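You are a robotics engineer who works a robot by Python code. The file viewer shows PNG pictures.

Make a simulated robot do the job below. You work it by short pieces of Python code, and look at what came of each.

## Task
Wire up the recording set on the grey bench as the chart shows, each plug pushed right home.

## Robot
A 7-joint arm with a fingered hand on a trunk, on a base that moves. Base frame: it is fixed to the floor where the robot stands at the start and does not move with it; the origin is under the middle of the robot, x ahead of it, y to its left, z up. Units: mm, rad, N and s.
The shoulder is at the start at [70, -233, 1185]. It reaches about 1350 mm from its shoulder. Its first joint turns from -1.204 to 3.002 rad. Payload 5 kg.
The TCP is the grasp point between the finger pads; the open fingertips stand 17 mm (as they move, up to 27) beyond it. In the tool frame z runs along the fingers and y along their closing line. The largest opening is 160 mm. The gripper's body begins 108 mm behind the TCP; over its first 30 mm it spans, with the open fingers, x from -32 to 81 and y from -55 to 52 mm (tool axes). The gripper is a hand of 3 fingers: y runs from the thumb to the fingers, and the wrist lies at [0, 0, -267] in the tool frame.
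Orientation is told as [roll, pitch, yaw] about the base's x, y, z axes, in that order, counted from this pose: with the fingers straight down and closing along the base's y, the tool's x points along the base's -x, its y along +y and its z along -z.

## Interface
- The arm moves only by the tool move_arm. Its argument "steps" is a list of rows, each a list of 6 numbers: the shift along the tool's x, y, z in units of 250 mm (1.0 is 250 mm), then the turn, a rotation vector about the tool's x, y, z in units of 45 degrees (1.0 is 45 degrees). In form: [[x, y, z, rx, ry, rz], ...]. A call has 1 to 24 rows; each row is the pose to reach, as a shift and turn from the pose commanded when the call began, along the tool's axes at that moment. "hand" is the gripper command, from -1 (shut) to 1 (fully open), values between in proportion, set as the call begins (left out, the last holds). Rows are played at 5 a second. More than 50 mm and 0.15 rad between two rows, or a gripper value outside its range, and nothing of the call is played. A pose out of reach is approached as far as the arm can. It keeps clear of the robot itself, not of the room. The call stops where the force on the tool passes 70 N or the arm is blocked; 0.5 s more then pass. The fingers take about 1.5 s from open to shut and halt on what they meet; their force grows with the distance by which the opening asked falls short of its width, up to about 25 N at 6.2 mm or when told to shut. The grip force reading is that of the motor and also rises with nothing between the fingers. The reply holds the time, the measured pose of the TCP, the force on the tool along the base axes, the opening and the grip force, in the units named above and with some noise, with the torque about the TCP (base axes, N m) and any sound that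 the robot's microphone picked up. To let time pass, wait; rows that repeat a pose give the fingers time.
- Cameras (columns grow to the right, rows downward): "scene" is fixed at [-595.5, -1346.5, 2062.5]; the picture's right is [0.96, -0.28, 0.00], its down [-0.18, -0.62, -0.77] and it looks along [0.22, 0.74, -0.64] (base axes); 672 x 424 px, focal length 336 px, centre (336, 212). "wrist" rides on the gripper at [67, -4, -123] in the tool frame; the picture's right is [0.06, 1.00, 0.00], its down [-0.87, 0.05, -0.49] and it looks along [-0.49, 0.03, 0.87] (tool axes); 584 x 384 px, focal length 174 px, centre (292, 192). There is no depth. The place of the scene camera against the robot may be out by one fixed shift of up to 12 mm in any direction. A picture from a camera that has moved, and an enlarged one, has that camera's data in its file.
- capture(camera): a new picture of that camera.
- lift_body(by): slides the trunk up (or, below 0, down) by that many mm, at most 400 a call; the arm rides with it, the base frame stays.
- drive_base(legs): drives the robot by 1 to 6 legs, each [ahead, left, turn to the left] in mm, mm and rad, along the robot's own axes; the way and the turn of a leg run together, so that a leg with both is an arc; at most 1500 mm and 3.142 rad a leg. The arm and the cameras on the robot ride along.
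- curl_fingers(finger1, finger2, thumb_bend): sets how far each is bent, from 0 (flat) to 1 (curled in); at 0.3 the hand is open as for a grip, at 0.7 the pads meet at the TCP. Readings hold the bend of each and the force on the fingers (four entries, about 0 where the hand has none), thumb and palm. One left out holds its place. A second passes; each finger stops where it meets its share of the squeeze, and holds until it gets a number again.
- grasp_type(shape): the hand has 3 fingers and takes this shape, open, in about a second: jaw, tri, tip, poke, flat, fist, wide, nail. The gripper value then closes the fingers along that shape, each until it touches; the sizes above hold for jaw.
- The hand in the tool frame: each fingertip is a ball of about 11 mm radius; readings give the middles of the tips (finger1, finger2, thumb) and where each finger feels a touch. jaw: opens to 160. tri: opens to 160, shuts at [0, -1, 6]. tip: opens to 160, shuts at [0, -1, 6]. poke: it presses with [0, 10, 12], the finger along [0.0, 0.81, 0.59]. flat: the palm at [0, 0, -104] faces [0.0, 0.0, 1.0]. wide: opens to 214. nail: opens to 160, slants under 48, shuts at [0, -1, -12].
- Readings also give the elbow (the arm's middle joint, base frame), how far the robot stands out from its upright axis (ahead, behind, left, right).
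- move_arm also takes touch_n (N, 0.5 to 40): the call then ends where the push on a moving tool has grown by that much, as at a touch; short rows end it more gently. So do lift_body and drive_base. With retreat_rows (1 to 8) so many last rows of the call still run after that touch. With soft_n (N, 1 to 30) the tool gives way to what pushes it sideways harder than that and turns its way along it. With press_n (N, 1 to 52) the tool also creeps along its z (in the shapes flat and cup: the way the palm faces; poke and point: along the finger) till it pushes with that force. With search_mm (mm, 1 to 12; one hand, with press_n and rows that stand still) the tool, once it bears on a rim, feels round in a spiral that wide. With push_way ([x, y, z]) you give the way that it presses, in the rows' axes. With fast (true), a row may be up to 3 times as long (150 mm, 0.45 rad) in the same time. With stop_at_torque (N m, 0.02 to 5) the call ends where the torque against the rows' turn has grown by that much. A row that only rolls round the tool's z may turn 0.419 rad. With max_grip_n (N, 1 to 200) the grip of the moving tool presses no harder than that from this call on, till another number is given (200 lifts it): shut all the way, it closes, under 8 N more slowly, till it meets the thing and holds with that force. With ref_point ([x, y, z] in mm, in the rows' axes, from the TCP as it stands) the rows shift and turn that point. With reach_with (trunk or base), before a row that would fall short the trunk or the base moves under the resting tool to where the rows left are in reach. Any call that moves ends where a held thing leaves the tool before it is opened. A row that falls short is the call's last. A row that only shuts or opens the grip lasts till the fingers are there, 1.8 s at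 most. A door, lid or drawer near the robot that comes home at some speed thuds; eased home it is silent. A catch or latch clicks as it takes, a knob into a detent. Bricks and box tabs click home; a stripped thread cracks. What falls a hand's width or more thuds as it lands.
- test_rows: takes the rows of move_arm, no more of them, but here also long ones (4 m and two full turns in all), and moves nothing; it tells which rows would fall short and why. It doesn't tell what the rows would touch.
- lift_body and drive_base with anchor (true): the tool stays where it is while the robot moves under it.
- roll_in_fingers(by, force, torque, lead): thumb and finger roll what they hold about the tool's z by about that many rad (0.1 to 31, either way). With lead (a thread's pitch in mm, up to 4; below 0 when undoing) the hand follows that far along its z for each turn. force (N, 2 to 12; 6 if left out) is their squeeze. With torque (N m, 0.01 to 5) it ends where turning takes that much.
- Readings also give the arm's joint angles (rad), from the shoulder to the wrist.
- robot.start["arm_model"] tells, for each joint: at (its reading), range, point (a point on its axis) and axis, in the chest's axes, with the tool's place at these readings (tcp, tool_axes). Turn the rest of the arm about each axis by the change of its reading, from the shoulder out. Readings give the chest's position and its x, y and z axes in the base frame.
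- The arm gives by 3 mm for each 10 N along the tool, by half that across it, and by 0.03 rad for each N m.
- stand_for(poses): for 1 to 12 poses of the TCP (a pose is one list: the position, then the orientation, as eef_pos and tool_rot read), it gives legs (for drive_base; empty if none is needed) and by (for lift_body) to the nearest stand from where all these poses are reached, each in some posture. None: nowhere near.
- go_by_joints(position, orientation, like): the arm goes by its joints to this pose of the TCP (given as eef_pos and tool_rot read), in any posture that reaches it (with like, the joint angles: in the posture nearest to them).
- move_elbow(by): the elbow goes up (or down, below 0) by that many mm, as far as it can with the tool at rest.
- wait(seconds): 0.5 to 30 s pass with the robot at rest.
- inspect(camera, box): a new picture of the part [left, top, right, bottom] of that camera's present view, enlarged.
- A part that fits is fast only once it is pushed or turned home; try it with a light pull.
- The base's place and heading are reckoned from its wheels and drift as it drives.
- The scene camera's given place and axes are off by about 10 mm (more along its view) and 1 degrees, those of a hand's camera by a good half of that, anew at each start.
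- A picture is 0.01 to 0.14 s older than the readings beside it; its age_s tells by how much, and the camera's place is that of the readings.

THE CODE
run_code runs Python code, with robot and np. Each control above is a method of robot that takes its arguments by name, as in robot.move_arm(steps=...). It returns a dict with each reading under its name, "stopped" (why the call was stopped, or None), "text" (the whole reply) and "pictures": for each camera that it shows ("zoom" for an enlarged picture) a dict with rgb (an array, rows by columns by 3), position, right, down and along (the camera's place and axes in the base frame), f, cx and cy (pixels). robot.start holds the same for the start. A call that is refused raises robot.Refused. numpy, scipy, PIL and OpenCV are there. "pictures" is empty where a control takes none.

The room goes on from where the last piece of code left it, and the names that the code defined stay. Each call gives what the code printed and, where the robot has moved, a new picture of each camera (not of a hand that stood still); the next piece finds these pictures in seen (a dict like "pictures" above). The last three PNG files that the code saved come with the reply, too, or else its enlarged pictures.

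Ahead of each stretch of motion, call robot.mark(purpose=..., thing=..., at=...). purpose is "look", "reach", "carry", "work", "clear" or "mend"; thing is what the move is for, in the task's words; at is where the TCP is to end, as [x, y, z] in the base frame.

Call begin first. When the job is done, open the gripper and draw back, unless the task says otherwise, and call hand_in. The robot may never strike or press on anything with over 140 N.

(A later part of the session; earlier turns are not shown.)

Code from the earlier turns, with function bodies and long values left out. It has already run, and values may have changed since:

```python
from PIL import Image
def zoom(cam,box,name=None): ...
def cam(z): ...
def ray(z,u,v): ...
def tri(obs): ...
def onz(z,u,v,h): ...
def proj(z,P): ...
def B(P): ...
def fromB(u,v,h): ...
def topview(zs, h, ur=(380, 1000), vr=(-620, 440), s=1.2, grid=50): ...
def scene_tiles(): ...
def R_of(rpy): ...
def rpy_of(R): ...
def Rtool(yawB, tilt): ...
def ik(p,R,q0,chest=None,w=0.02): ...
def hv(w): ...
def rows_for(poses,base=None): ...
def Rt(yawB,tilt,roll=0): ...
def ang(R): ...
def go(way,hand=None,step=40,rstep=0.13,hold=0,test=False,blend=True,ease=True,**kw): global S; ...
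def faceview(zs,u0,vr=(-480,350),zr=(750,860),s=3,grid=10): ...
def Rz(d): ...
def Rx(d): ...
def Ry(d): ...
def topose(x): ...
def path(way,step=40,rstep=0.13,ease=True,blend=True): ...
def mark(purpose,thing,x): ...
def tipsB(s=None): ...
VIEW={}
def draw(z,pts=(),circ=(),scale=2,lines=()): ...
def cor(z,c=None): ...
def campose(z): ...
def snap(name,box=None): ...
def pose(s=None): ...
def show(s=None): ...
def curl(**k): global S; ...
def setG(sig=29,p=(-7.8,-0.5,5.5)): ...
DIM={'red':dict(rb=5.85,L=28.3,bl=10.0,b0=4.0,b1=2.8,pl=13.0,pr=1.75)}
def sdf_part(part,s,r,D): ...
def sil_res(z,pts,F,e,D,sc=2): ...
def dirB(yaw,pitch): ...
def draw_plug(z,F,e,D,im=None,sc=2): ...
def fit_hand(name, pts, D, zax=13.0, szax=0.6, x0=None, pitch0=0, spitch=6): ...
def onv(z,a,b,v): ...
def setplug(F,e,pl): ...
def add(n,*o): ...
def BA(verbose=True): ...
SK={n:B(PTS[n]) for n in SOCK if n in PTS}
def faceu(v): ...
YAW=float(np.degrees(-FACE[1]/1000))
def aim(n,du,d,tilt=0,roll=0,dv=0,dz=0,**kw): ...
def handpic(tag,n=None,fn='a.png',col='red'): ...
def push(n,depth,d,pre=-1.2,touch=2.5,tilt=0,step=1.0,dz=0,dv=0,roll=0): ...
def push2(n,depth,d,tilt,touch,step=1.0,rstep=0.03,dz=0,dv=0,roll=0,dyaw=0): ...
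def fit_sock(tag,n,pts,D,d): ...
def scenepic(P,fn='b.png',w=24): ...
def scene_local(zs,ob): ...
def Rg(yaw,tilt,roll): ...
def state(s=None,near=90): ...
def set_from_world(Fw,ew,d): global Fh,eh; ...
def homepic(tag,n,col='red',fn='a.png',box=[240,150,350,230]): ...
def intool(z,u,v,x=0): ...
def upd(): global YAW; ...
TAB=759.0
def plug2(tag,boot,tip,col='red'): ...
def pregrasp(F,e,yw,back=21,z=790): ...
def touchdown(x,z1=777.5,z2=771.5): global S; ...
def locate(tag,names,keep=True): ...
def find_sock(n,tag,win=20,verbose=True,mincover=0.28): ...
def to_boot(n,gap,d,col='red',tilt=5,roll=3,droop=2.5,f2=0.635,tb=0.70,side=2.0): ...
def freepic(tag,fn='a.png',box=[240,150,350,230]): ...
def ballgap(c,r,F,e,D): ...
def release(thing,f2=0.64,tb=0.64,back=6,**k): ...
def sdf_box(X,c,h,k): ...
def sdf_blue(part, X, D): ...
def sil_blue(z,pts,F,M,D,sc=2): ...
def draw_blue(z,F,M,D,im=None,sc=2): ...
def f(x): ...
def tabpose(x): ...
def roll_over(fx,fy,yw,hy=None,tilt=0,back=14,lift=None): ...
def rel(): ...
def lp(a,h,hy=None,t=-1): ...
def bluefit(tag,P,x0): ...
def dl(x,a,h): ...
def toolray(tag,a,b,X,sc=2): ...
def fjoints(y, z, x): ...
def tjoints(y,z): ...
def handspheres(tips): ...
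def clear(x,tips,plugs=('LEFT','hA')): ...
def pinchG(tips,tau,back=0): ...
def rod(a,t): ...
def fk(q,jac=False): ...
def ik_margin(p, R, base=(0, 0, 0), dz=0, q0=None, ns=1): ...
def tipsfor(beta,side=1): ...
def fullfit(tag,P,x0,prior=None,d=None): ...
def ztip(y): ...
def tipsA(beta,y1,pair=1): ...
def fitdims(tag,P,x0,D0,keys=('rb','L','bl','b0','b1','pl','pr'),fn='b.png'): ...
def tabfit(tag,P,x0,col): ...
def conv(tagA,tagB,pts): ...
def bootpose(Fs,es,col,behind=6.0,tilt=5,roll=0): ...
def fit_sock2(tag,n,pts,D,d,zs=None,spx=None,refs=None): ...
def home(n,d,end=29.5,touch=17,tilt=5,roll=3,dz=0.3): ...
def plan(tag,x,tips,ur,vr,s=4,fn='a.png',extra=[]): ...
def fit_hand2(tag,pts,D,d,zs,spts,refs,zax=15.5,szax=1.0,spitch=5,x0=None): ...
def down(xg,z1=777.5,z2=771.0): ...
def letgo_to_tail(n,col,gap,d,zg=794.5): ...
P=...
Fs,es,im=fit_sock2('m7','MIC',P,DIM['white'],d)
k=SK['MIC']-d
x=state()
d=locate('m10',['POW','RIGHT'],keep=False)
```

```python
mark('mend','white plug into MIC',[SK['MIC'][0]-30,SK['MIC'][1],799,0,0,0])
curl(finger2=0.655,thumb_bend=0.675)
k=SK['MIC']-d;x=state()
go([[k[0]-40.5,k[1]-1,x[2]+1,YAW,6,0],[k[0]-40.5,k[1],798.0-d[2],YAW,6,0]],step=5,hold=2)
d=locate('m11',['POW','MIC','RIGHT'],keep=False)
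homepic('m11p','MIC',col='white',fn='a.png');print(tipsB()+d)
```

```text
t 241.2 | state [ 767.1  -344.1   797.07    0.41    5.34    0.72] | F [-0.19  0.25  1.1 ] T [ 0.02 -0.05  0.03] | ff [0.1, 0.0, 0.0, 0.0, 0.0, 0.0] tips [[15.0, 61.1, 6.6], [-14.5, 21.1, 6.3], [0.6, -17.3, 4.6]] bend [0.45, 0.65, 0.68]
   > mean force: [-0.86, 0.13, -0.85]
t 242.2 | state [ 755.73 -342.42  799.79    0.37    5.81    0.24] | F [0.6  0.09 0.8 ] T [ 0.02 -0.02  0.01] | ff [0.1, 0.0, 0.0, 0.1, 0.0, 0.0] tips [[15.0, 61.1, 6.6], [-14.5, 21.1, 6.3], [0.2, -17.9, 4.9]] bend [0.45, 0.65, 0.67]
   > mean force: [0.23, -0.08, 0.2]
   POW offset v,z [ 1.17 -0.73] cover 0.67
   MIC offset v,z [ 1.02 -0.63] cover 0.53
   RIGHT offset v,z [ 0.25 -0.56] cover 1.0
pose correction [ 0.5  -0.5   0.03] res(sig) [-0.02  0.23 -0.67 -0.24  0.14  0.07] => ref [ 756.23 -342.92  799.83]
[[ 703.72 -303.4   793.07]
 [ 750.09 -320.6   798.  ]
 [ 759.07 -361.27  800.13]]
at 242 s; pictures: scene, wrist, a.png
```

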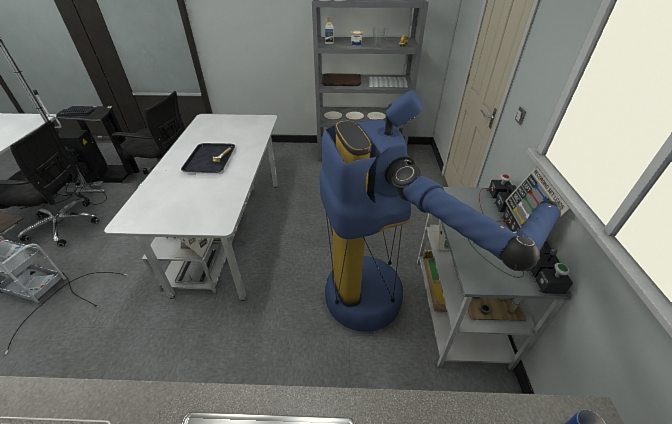

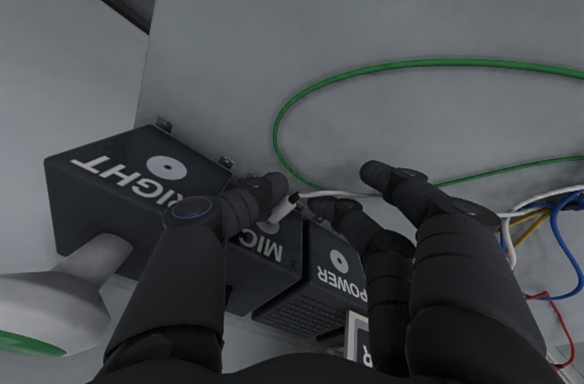

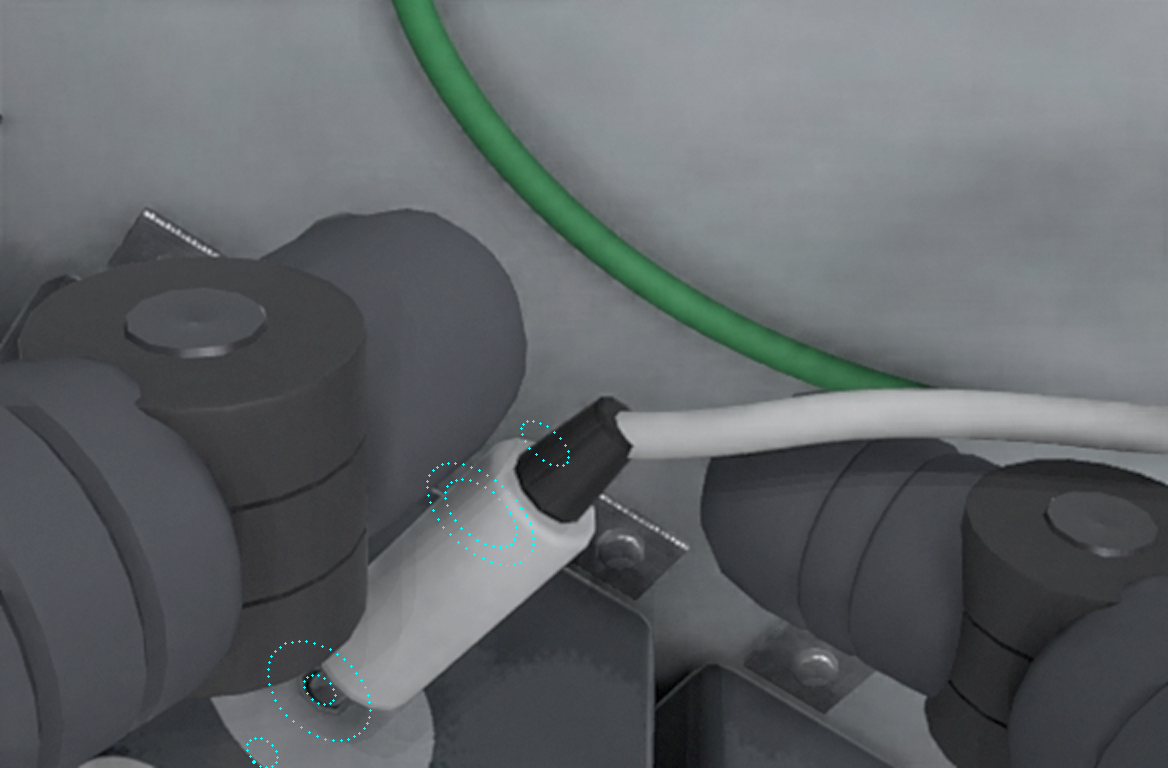

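```python
P={'body':[(503,441),(435,508),(370,566),(323,666),(594,541),(500,622),(398,706),(360,707)],'boot':[(545,437),(605,397),(632,455),(592,508)]}
Fs,es,im=fit_sock2('m11p','MIC',P,DIM['white'],d);Image.fromarray(im).save('b.png')
print(np.array(bootpose(Fs,es,'white',behind=5.5)),state()[:3]+d)
```

```text
gap,yaw,pitch [ 5.53 -6.86  3.14] res [ 1.6 -1.1 -0.8 -1.1  3.1  3.5  2.8  2.7  1.8  2.1 -1.7  1.1  0.3]
[ 757.71 -340.36  799.08    0.29    5.      0.  ] [ 756.23 -342.92  799.83]
at 242 s; pictures: b.png
```

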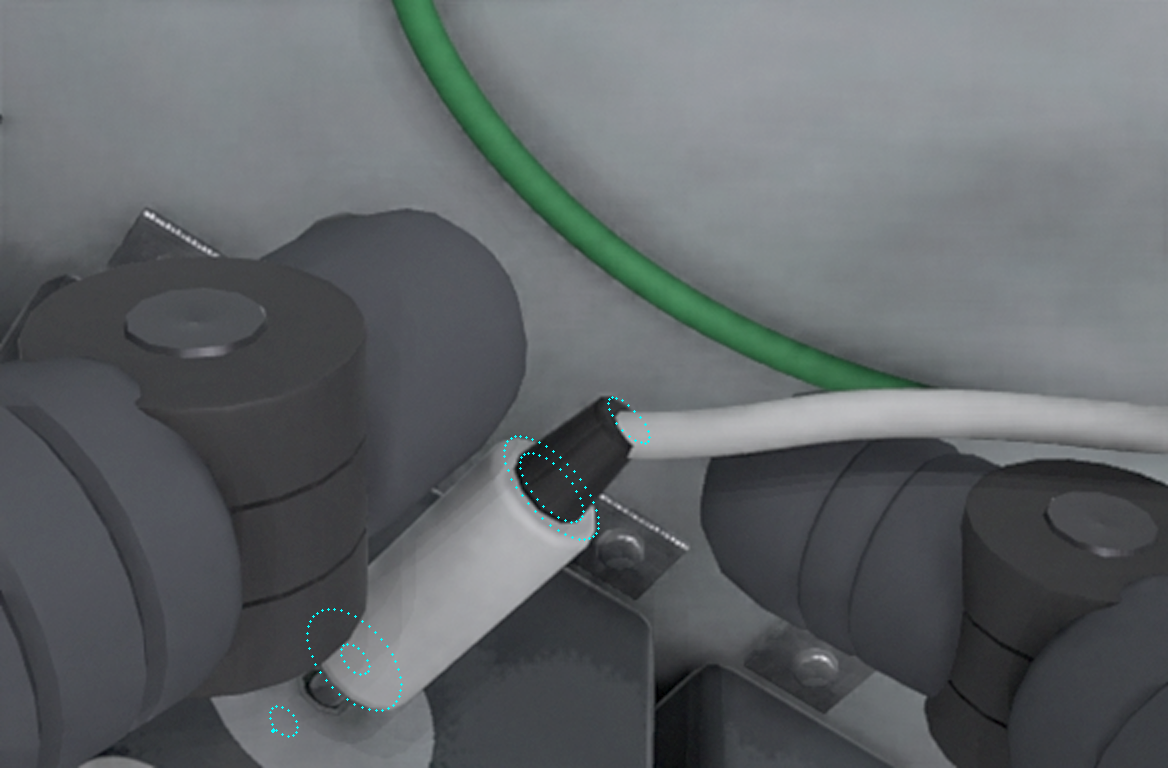

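```python
curl(finger2=0.73,thumb_bend=0.725)
homepic('m12p','MIC',col='white',fn='b.png')
k=SK['MIC']-d;x=state()
go([[x[0]+2,k[1]+0.3,799.3-d[2],YAW,6,0],[k[0]-30.0,k[1],799.3-d[2],YAW,6,0]],step=2.5,ease=False,blend=False,touch_n=18)
d=locate('m13',['POW','RIGHT'],keep=False)
homepic('m13p','MIC',col='white',fn='a.png')
```

```text
t 243.5 | state [ 755.35 -342.3   799.61    0.39    5.76    0.23] | F [-0.73 -0.03  1.  ] T [-0.03  0.    0.01] | ff [0.1, 8.1, 0.0, 0.0, 8.7, 0.1] tips [[15.0, 61.1, 6.6], [-15.4, 9.5, 4.0], [0.2, -8.4, 2.4]] bend [0.45, 0.71, 0.72]
   > mean force: [-0.34, -0.29, -0.01]
   > touch: [-, [-12.0, 1.6, 1.2], [-6.8, -2.5, 1.5]]
t 245.8 | state [ 764.   -345.1   797.52    0.17    5.77   -0.19] | F [-14.32   0.32   0.4 ] T [0.01 0.04 0.06] | ff [0.1, 7.4, 0.0, 0.0, 6.2, 0.1] tips [[15.0, 61.1, 6.6], [-15.2, 10.0, 4.5], [0.5, -9.9, 3.5]] bend [0.45, 0.71, 0.7]
   > touch: [-, [-14.8, 1.5, 2.0], [-8.6, -7.8, 2.9]]
   > heard: snap
   POW offset v,z [ 0.12 -0.47] cover 0.83
   RIGHT offset v,z [ 0.27 -0.61] cover 1.0
pose correction [-0.01 -0.25  0.53] res(sig) [ 0.21 -0.01 -0.27  0.08] => ref [ 764.   -345.34  798.05]
at 246 s; pictures: scene, wrist, b.png, a.png
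```

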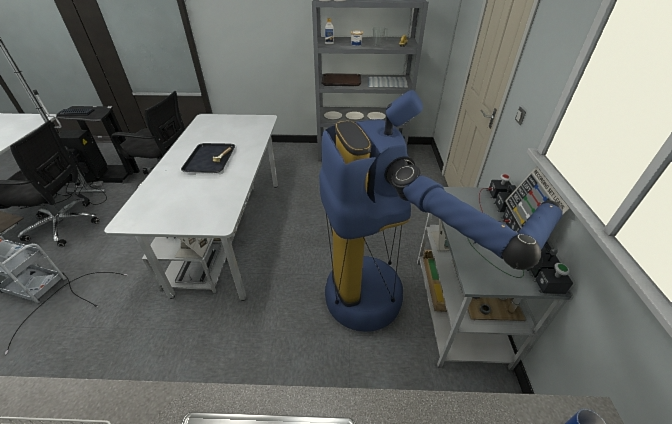

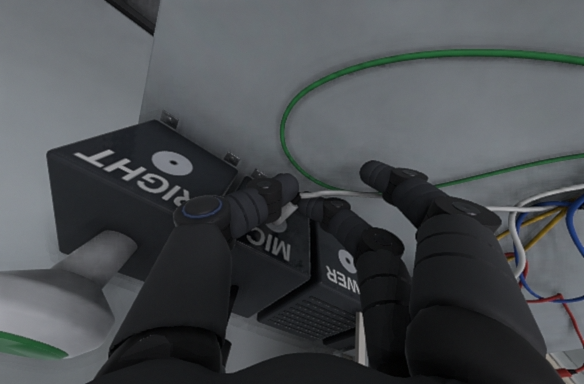

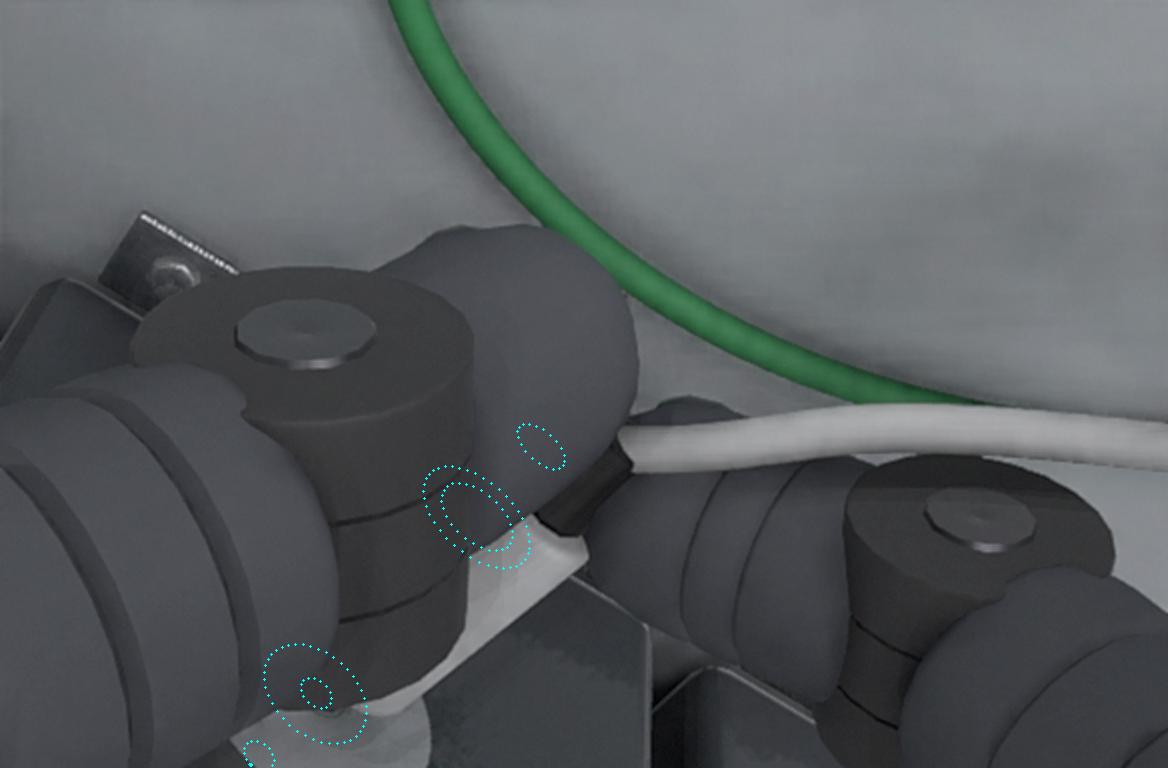

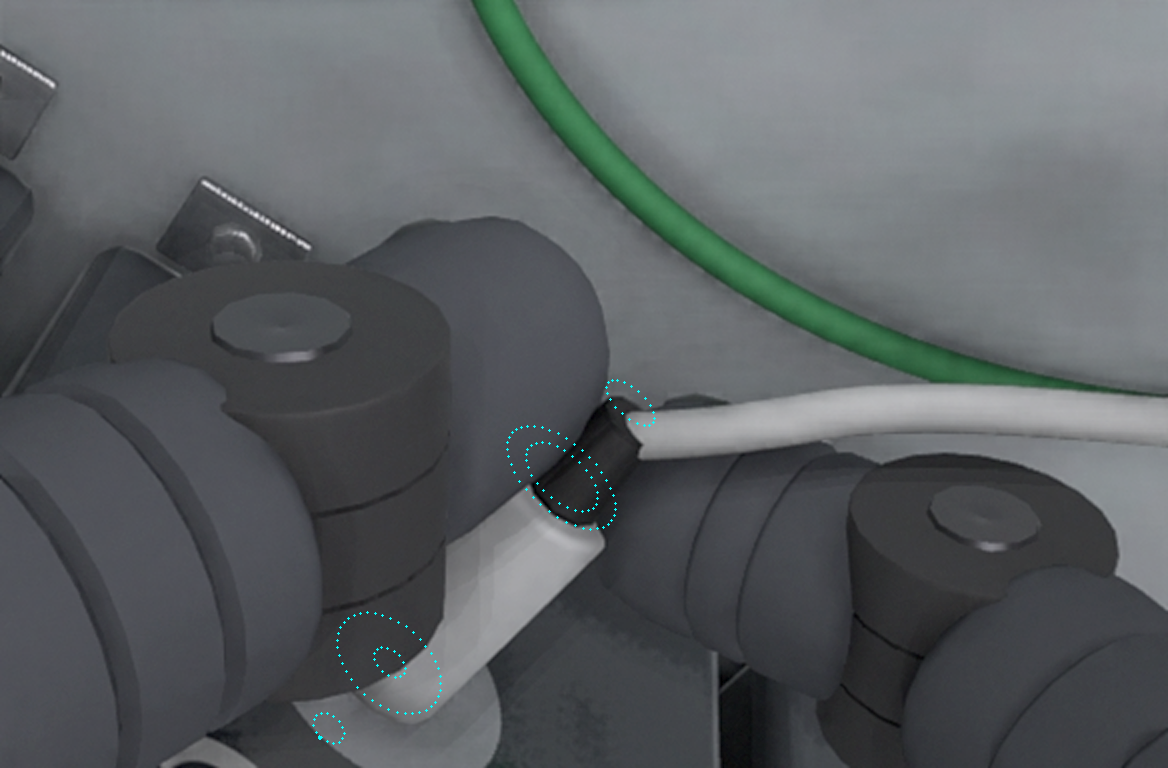

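```python
import inspect as _i
release('white plug',f2=0.65,tb=0.65,back=7)
homepic('w2home','MIC',col='white')
print(state(),tipsB())
```

```text
t 247.2 | state [ 763.12 -344.79  797.11    0.08    6.12   -0.13] | F [ 6.04 -1.06 -0.1 ] T [0.01 0.03 0.03] | ff [0.0, 10.1, 0.0, 0.0, 9.8, 0.1] tips [[15.0, 61.1, 6.6], [-15.0, 8.4, 2.5], [-0.3, -6.1, 0.7]] bend [0.45, 0.71, 0.72]
   > touch: [-, [-15.1, 1.5, 1.8], [-4.9, 0.7, 0.8]]
t 248.2 | state [ 759.91 -344.51  799.88    0.02    6.04   -0.17] | F [-0.63 -0.63  0.5 ] T [-0.01 -0.01  0.01] | ff [0.0, 0.1, 0.1, 0.0, 0.0, 0.0] tips [[15.0, 61.1, 6.6], [-14.6, 21.3, 6.3], [-0.1, -22.4, 5.2]] bend [0.45, 0.65, 0.65]
   > mean force: [1.2, -0.81, -0.15]
[ 759.91 -344.51  799.88    0.02    6.04   -0.17] [[ 707.67 -304.72  792.62]
 [ 753.89 -321.95  797.87]
 [ 765.36 -366.48  800.32]]
at 248 s; pictures: scene, wrist, a.png
```

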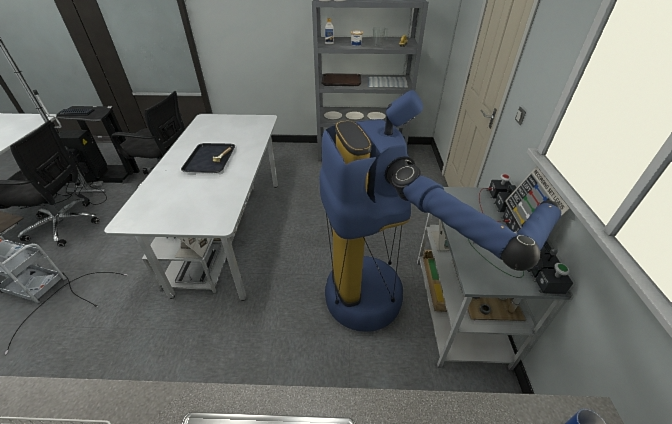

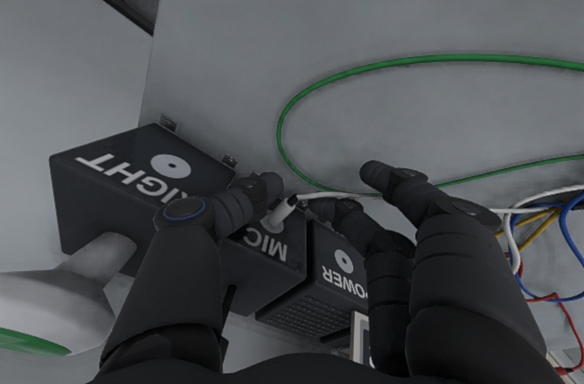

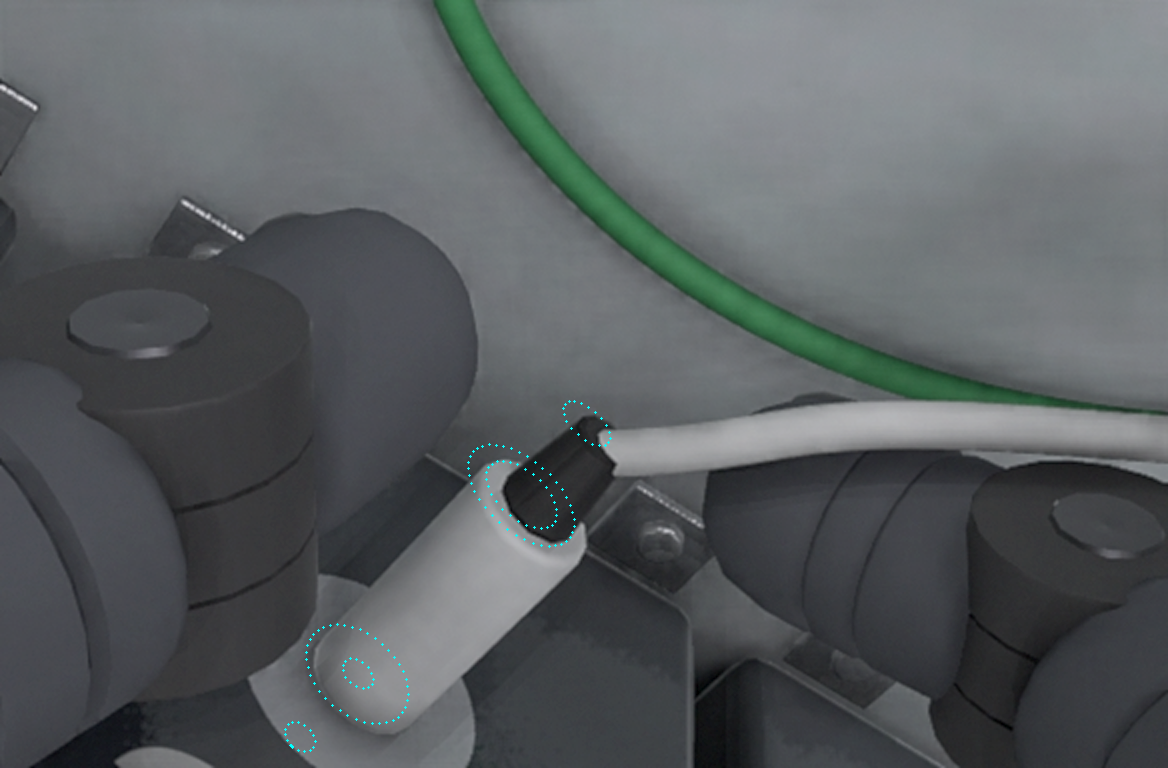

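```python
z=snap('w2_side',[440,130,584,330])
zs=zoom('scene',[420,180,540,290])
Image.fromarray(z['rgb']).save('a.png');Image.fromarray(zs['rgb']).save('b.png')
```

```text
at 248 s; pictures: a.png, b.png
```

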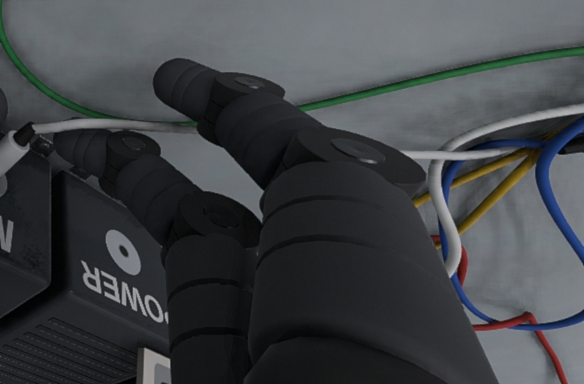

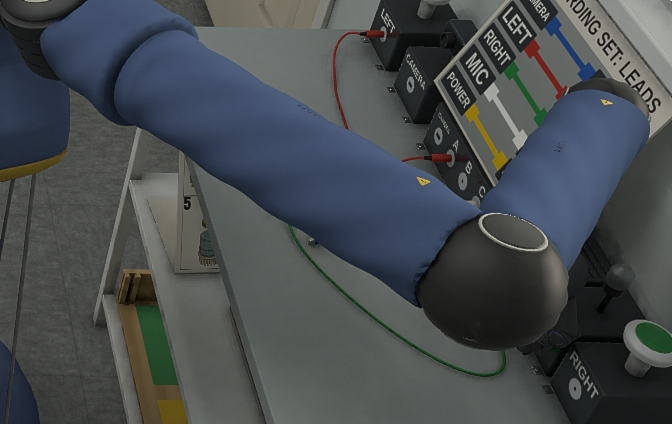

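```python
setG(33,(-7.7,-0.3,5.4))
x=state(near=0)
way=[[x[0]-4,x[1],x[2]+38,0,4,0],[720,-320,875,10,0,0],[620,-170,885,70,0,0],[560,-70,850,115,0,0]]
go(way,test=True)
mark('reach','green plug',way[-1])
go([[x[0]-2,x[1],x[2]+30,0,5,0]]+way,step=40)
z=snap('g0')
Image.fromarray(topview([cor(z)],TAB+5,ur=(400,820),vr=(-300,200),s=2.2,grid=20)).save('a.png')
```

```text
18 every row is in reach
fingertips at the last pose, as now bent (base frame): [[477.0, -300.0, 849.0], [488.0, -251.0, 849.0], [531.0, -235.0, 850.0]]
t 252.3 | state [557.19 -71.72 848.05 115.03   0.1   -0.2 ] | F [0.57 0.19 0.  ] T [-0.02 -0.01  0.  ] | ff [0.0, 0.0, 0.0, 0.0, 0.0, 0.1] tips [[15.0, 61.1, 6.6], [-14.6, 21.3, 6.3], [-0.1, -22.4, 5.2]] bend [0.45, 0.65, 0.65]
at 252 s; pictures: scene, wrist, a.png
```

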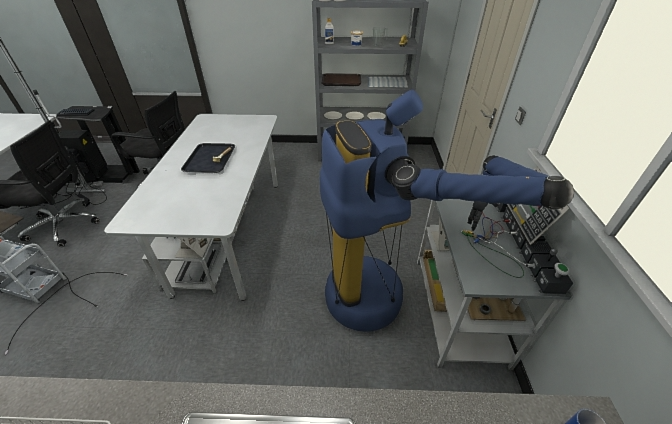

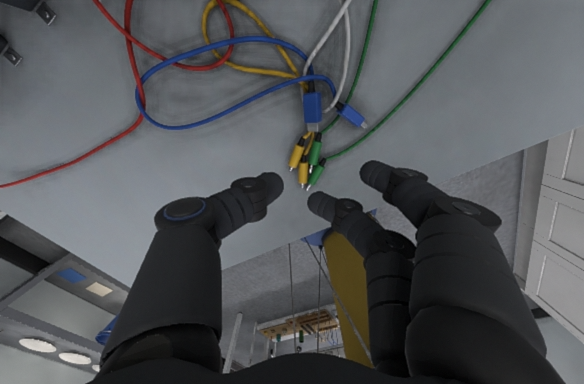

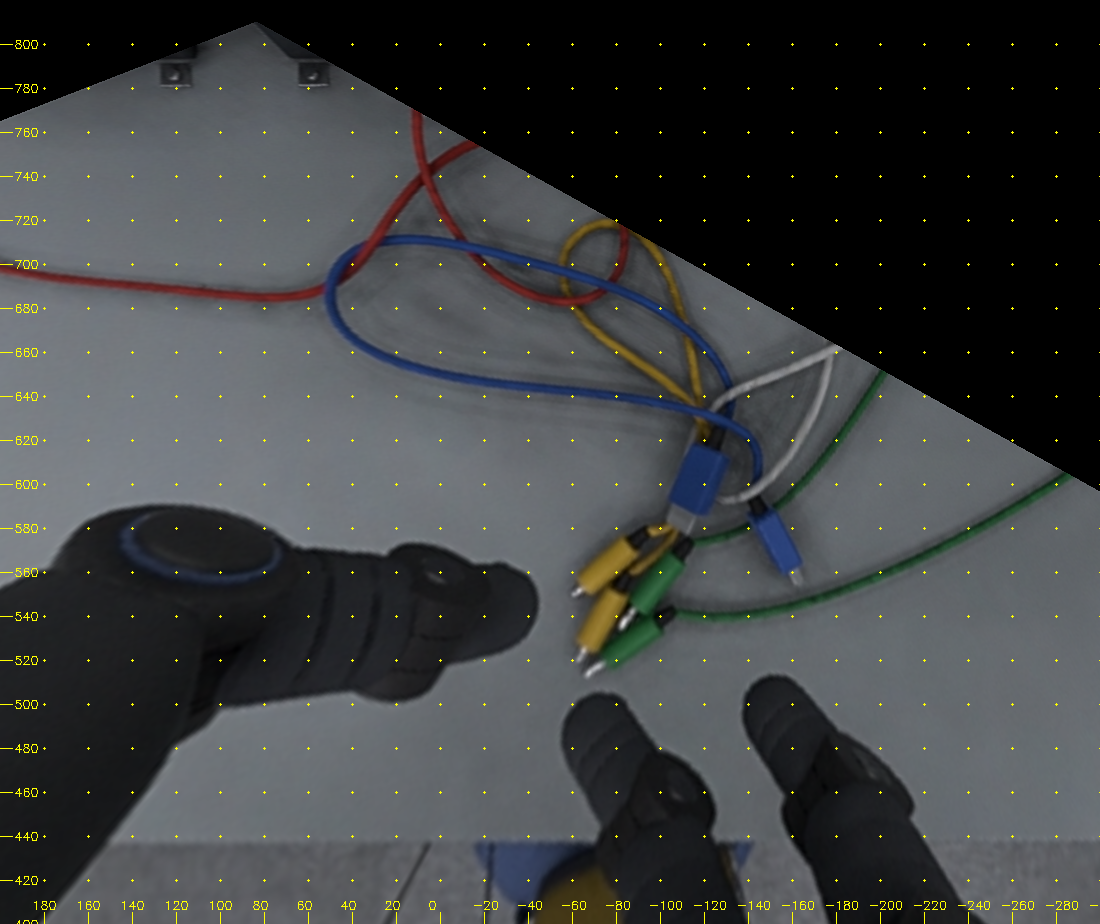

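```python
z=snap('g0z',[260,60,390,200])
Image.fromarray(draw(z,scale=2)).save('a.png')
zs=scenepic([590,-110,770],'b.png',w=30)
z=snap('g0y',[270,0,400,130])
Image.fromarray(draw(z,scale=2)).save('c.png')
```

```text
at 252 s; pictures: a.png, b.png, c.png
```

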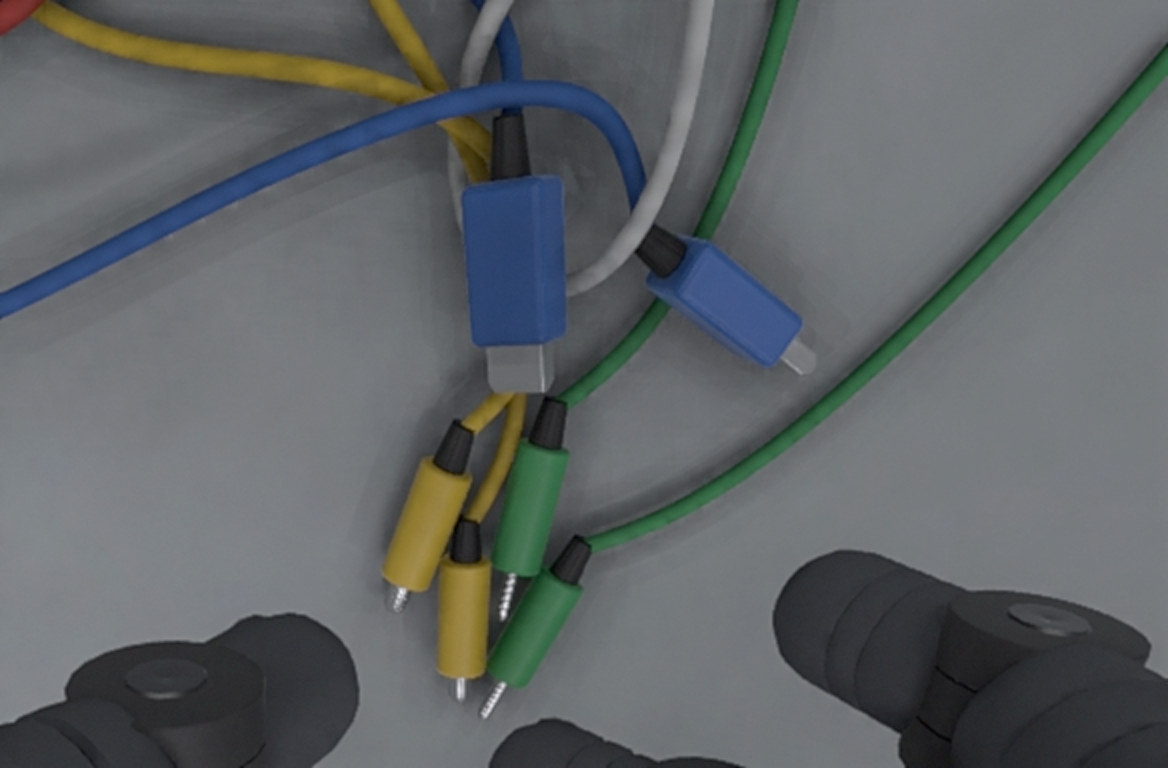

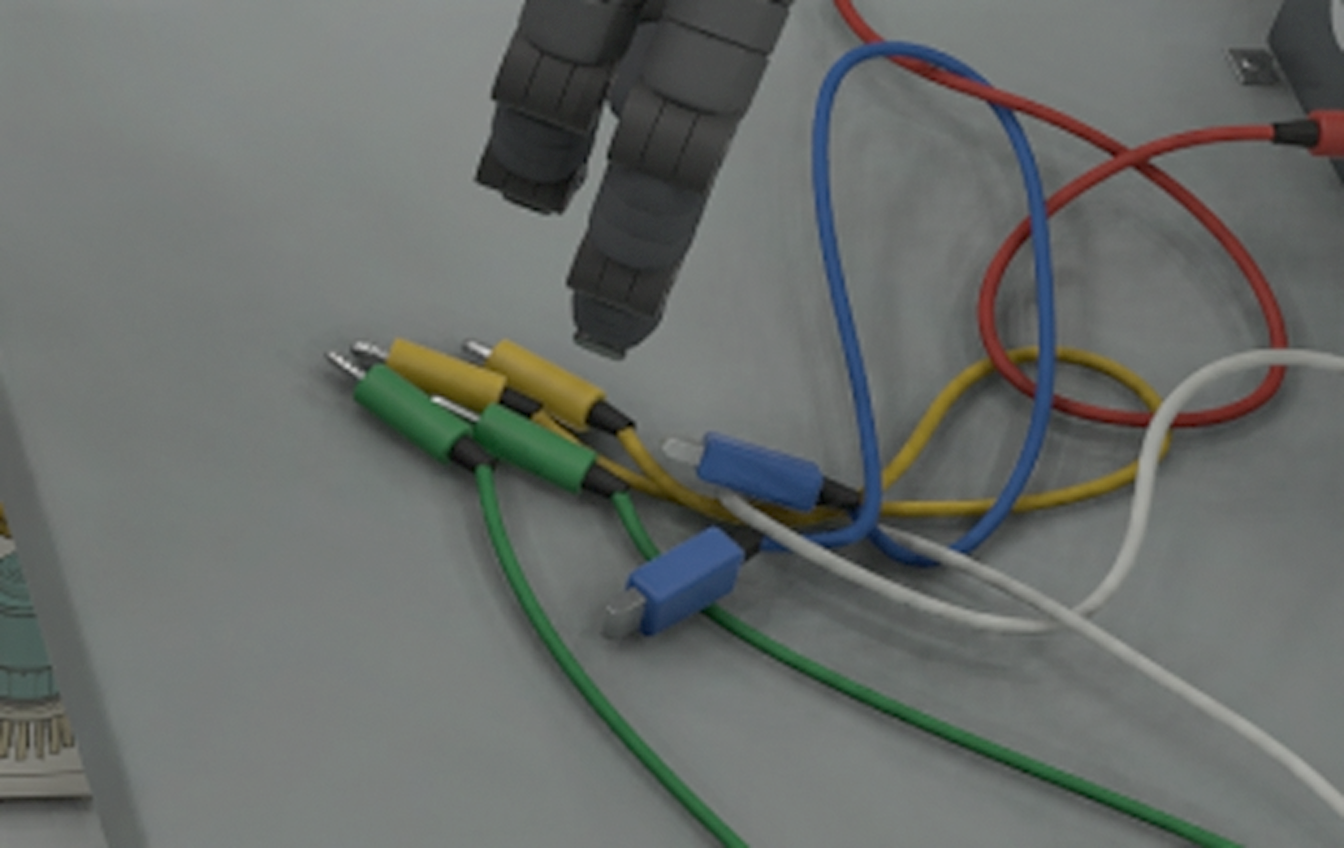

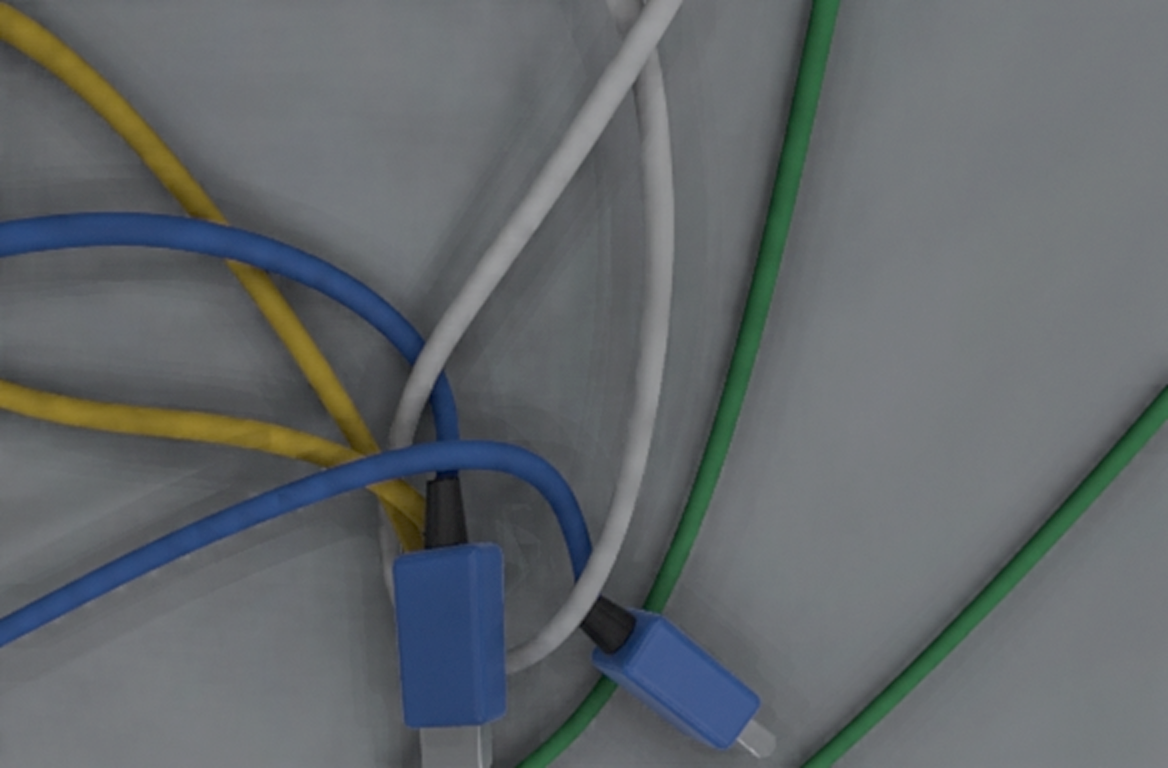

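```python
z=snap('b1a',[285,76,345,136])
Image.fromarray(draw(z,scale=2)).save('a.png')
z=snap('b2a',[325,88,385,140])
Image.fromarray(draw(z,scale=2)).save('b.png')
z=snap('rp',[280,128,345,196])
Image.fromarray(draw(z,scale=2)).save('c.png')
```

```text
at 252 s; pictures: a.png, b.png, c.png
```

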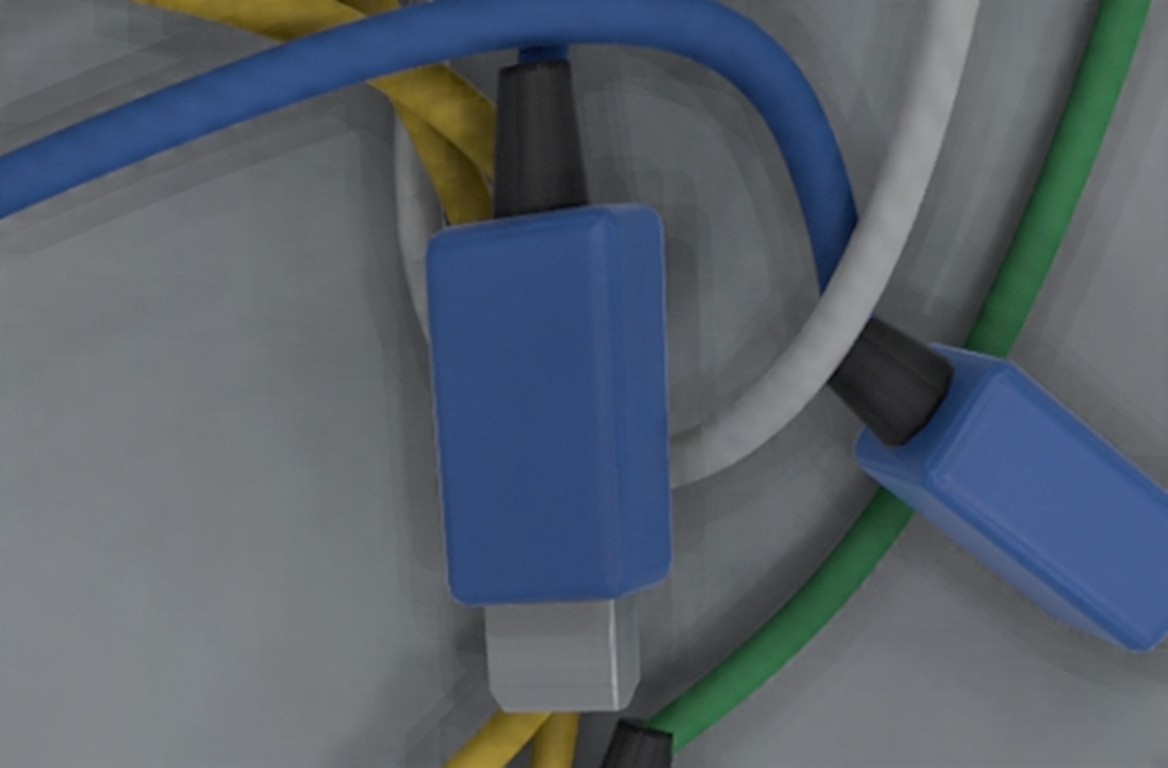

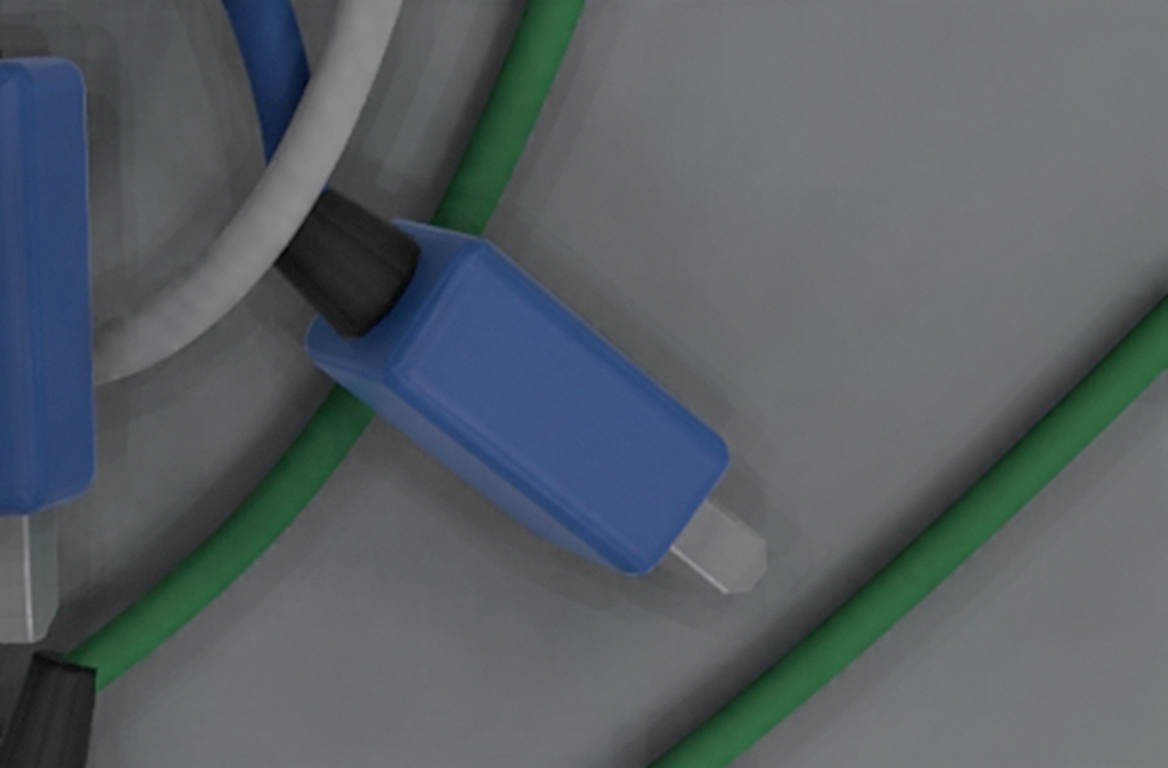

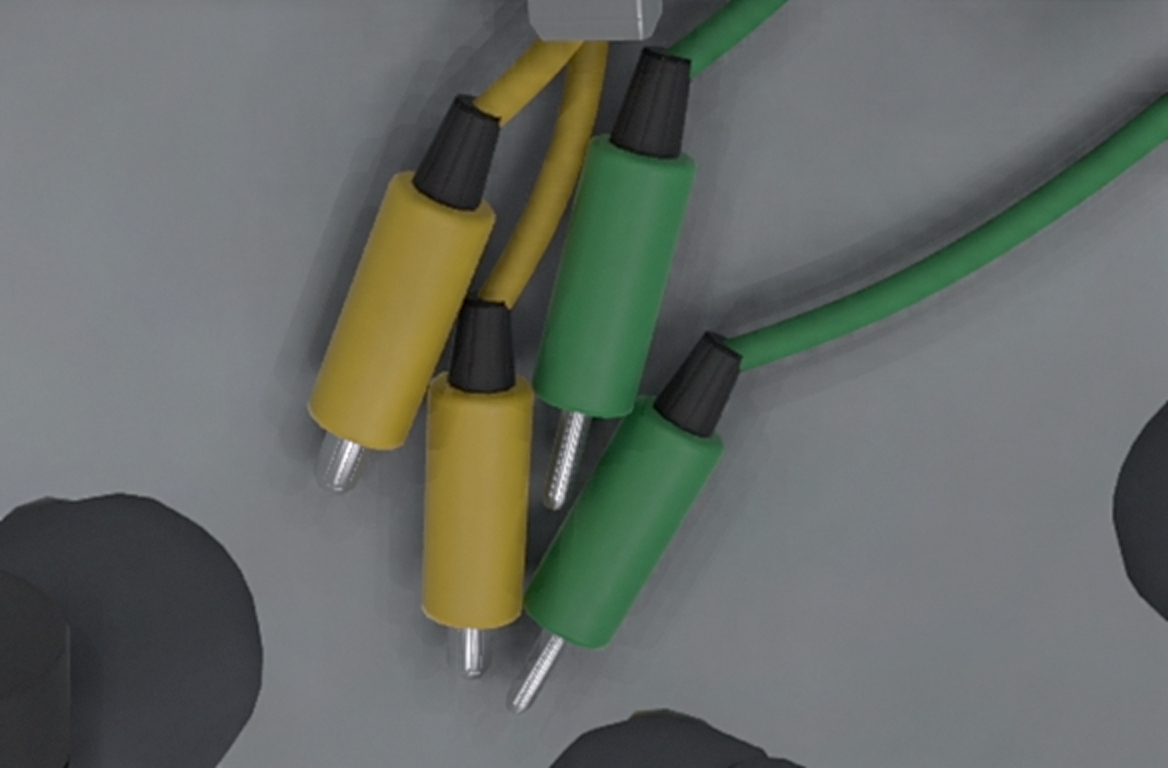

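```python
P1={'body':[(427,255),(431,380),(440,500),(448,585),(465,603),(540,604),(610,598),(660,580),(671,560),(668,400),(664,230),(650,206),(600,205),(450,227)],
    'pin':[(485,620),(488,680),(520,711),(600,711),(639,670),(637,620)],
    'boot':[(498,90),(495,190),(571,80),(585,190)]}
xb1=fullfit('b1a',P1,[590,-105,790,160,0,-30])
im1=np.array(Image.open('b.png'))
P2={'body':[(400,219),(480,238),(560,302),(715,432),(729,458),(655,566),(630,574),(540,535),(450,470),(320,372),(306,345)],
    'pin':[(730,515),(762,540),(690,567),(725,591)],
    'boot':[(350,201),(400,232),(285,272),(330,322)]}
xb2=fullfit('b2a',P2,[560,-158,772,205,-15,80])
im2=np.array(Image.open('b.png'))
Image.fromarray(im1).save('a.png')
PG1={'body':[(640,400),(590,482),(535,578),(530,612),(600,647),(616,635),(670,545),(722,450)],'pin':[(508,700),(535,646),(530,704),(560,650)],'boot':[(700,343),(660,397),(741,365),(720,420)]}
Fg1,eg1,ywg1=tabfit('rp',PG1,[520,-72,120],'red')
PG2={'body':[(590,150),(565,260),(537,375),(545,402),(620,417),(640,390),(668,280),(693,170)],'pin':[(543,495),(558,425),(564,500),(585,425)],'boot':[(640,60),(615,125),(690,70),(684,145)]}
Fg2,eg2,ywg2=tabfit('rp',PG2,[545,-88,140],'red')
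PY1={'body':[(390,185),(350,295),(311,400),(320,425),(395,449),(410,432),(455,320),(494,220)],'pin':[(326,437),(317,468),(364,455),(353,485),(332,491)],'boot':[(452,103),(418,170),(499,130),(483,198)]}
xy1,DY=fitdims('rp',PY1,[555,-66,135],dict(DIM['red'],pr=2.75,pl=9.5),fn='c.png')
PY2={'body':[(428,400),(425,500),(423,600),(445,624),(500,625),(523,605),(528,500),(532,400)],'pin':[(448,640),(450,665),(492,640),(490,665),(470,679)],'boot':[(461,310),(451,378),(511,312),(515,380)]}
xy2,DY2=fitdims('rp',PY2,[527,-68,155],dict(DIM['red'],pr=2.75,pl=9.5),fn='c.png')
z=cor(VIEW['rp']);im=draw(z,scale=2)
for F,e_,Dn in ((fromB(*Fg1),fromB(*eg1),DIM['red']),(fromB(*Fg2),fromB(*eg2),DIM['red']),(fromB(xy1[0],xy1[1],TAB+DY['rb']),dirB(xy1[2],0),DY),(fromB(xy2[0],xy2[1],TAB+DY2['rb']),dirB(xy2[2],0),DY2)):
    draw_plug(z,F,e_,Dn,im=im)
Image.fromarray(im).save('c.png')
```

```text
b1a [ 590.95 -111.57  781.26  156.66    6.81    4.31] sd [0.1  0.11 0.77 0.27 2.19 1.57] rms 0.22750872627815333 corner heights [16.6 26.6 18.  27.9 13.4 23.3 14.8 24.7]
b2a [ 566.18 -155.98  768.47  208.67  -17.61   85.1 ] sd [0.4  0.32 1.22 0.2  0.91 0.54] rms 0.2743585466160915 corner heights [ 0.6  1.4 17.5 18.3  8.8  9.6 25.7 26.5]
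rp red [520.36 -76.23 125.74] res [-0.4  -0.17 -0.17 -0.08 -0.05  0.21  0.16 -0.36 -0.17 -0.15 -0.3  -0.51
 -0.03 -0.2  -0.34 -0.08]
rp red [544.72 -90.08 140.43] res [-0.22 -0.41 -0.42  0.14  0.17  0.3   0.1  -0.4  -0.05  0.02 -0.43 -0.56
  0.05  0.01 -0.27  0.11]
[554.05 -66.09 130.8 ] {'rb': 5.89, 'L': 28.11, 'bl': 10.01, 'b0': 3.93, 'b1': 2.65, 'pl': 8.06, 'pr': 2.39} rms 0.09736166745773867
[527.24 -67.28 150.43] {'rb': 5.92, 'L': 28.37, 'bl': 10.0, 'b0': 3.62, 'b1': 2.55, 'pl': 9.1, 'pr': 2.63} rms 0.07111600331489036
at 252 s; pictures: b.png, a.png, c.png
```

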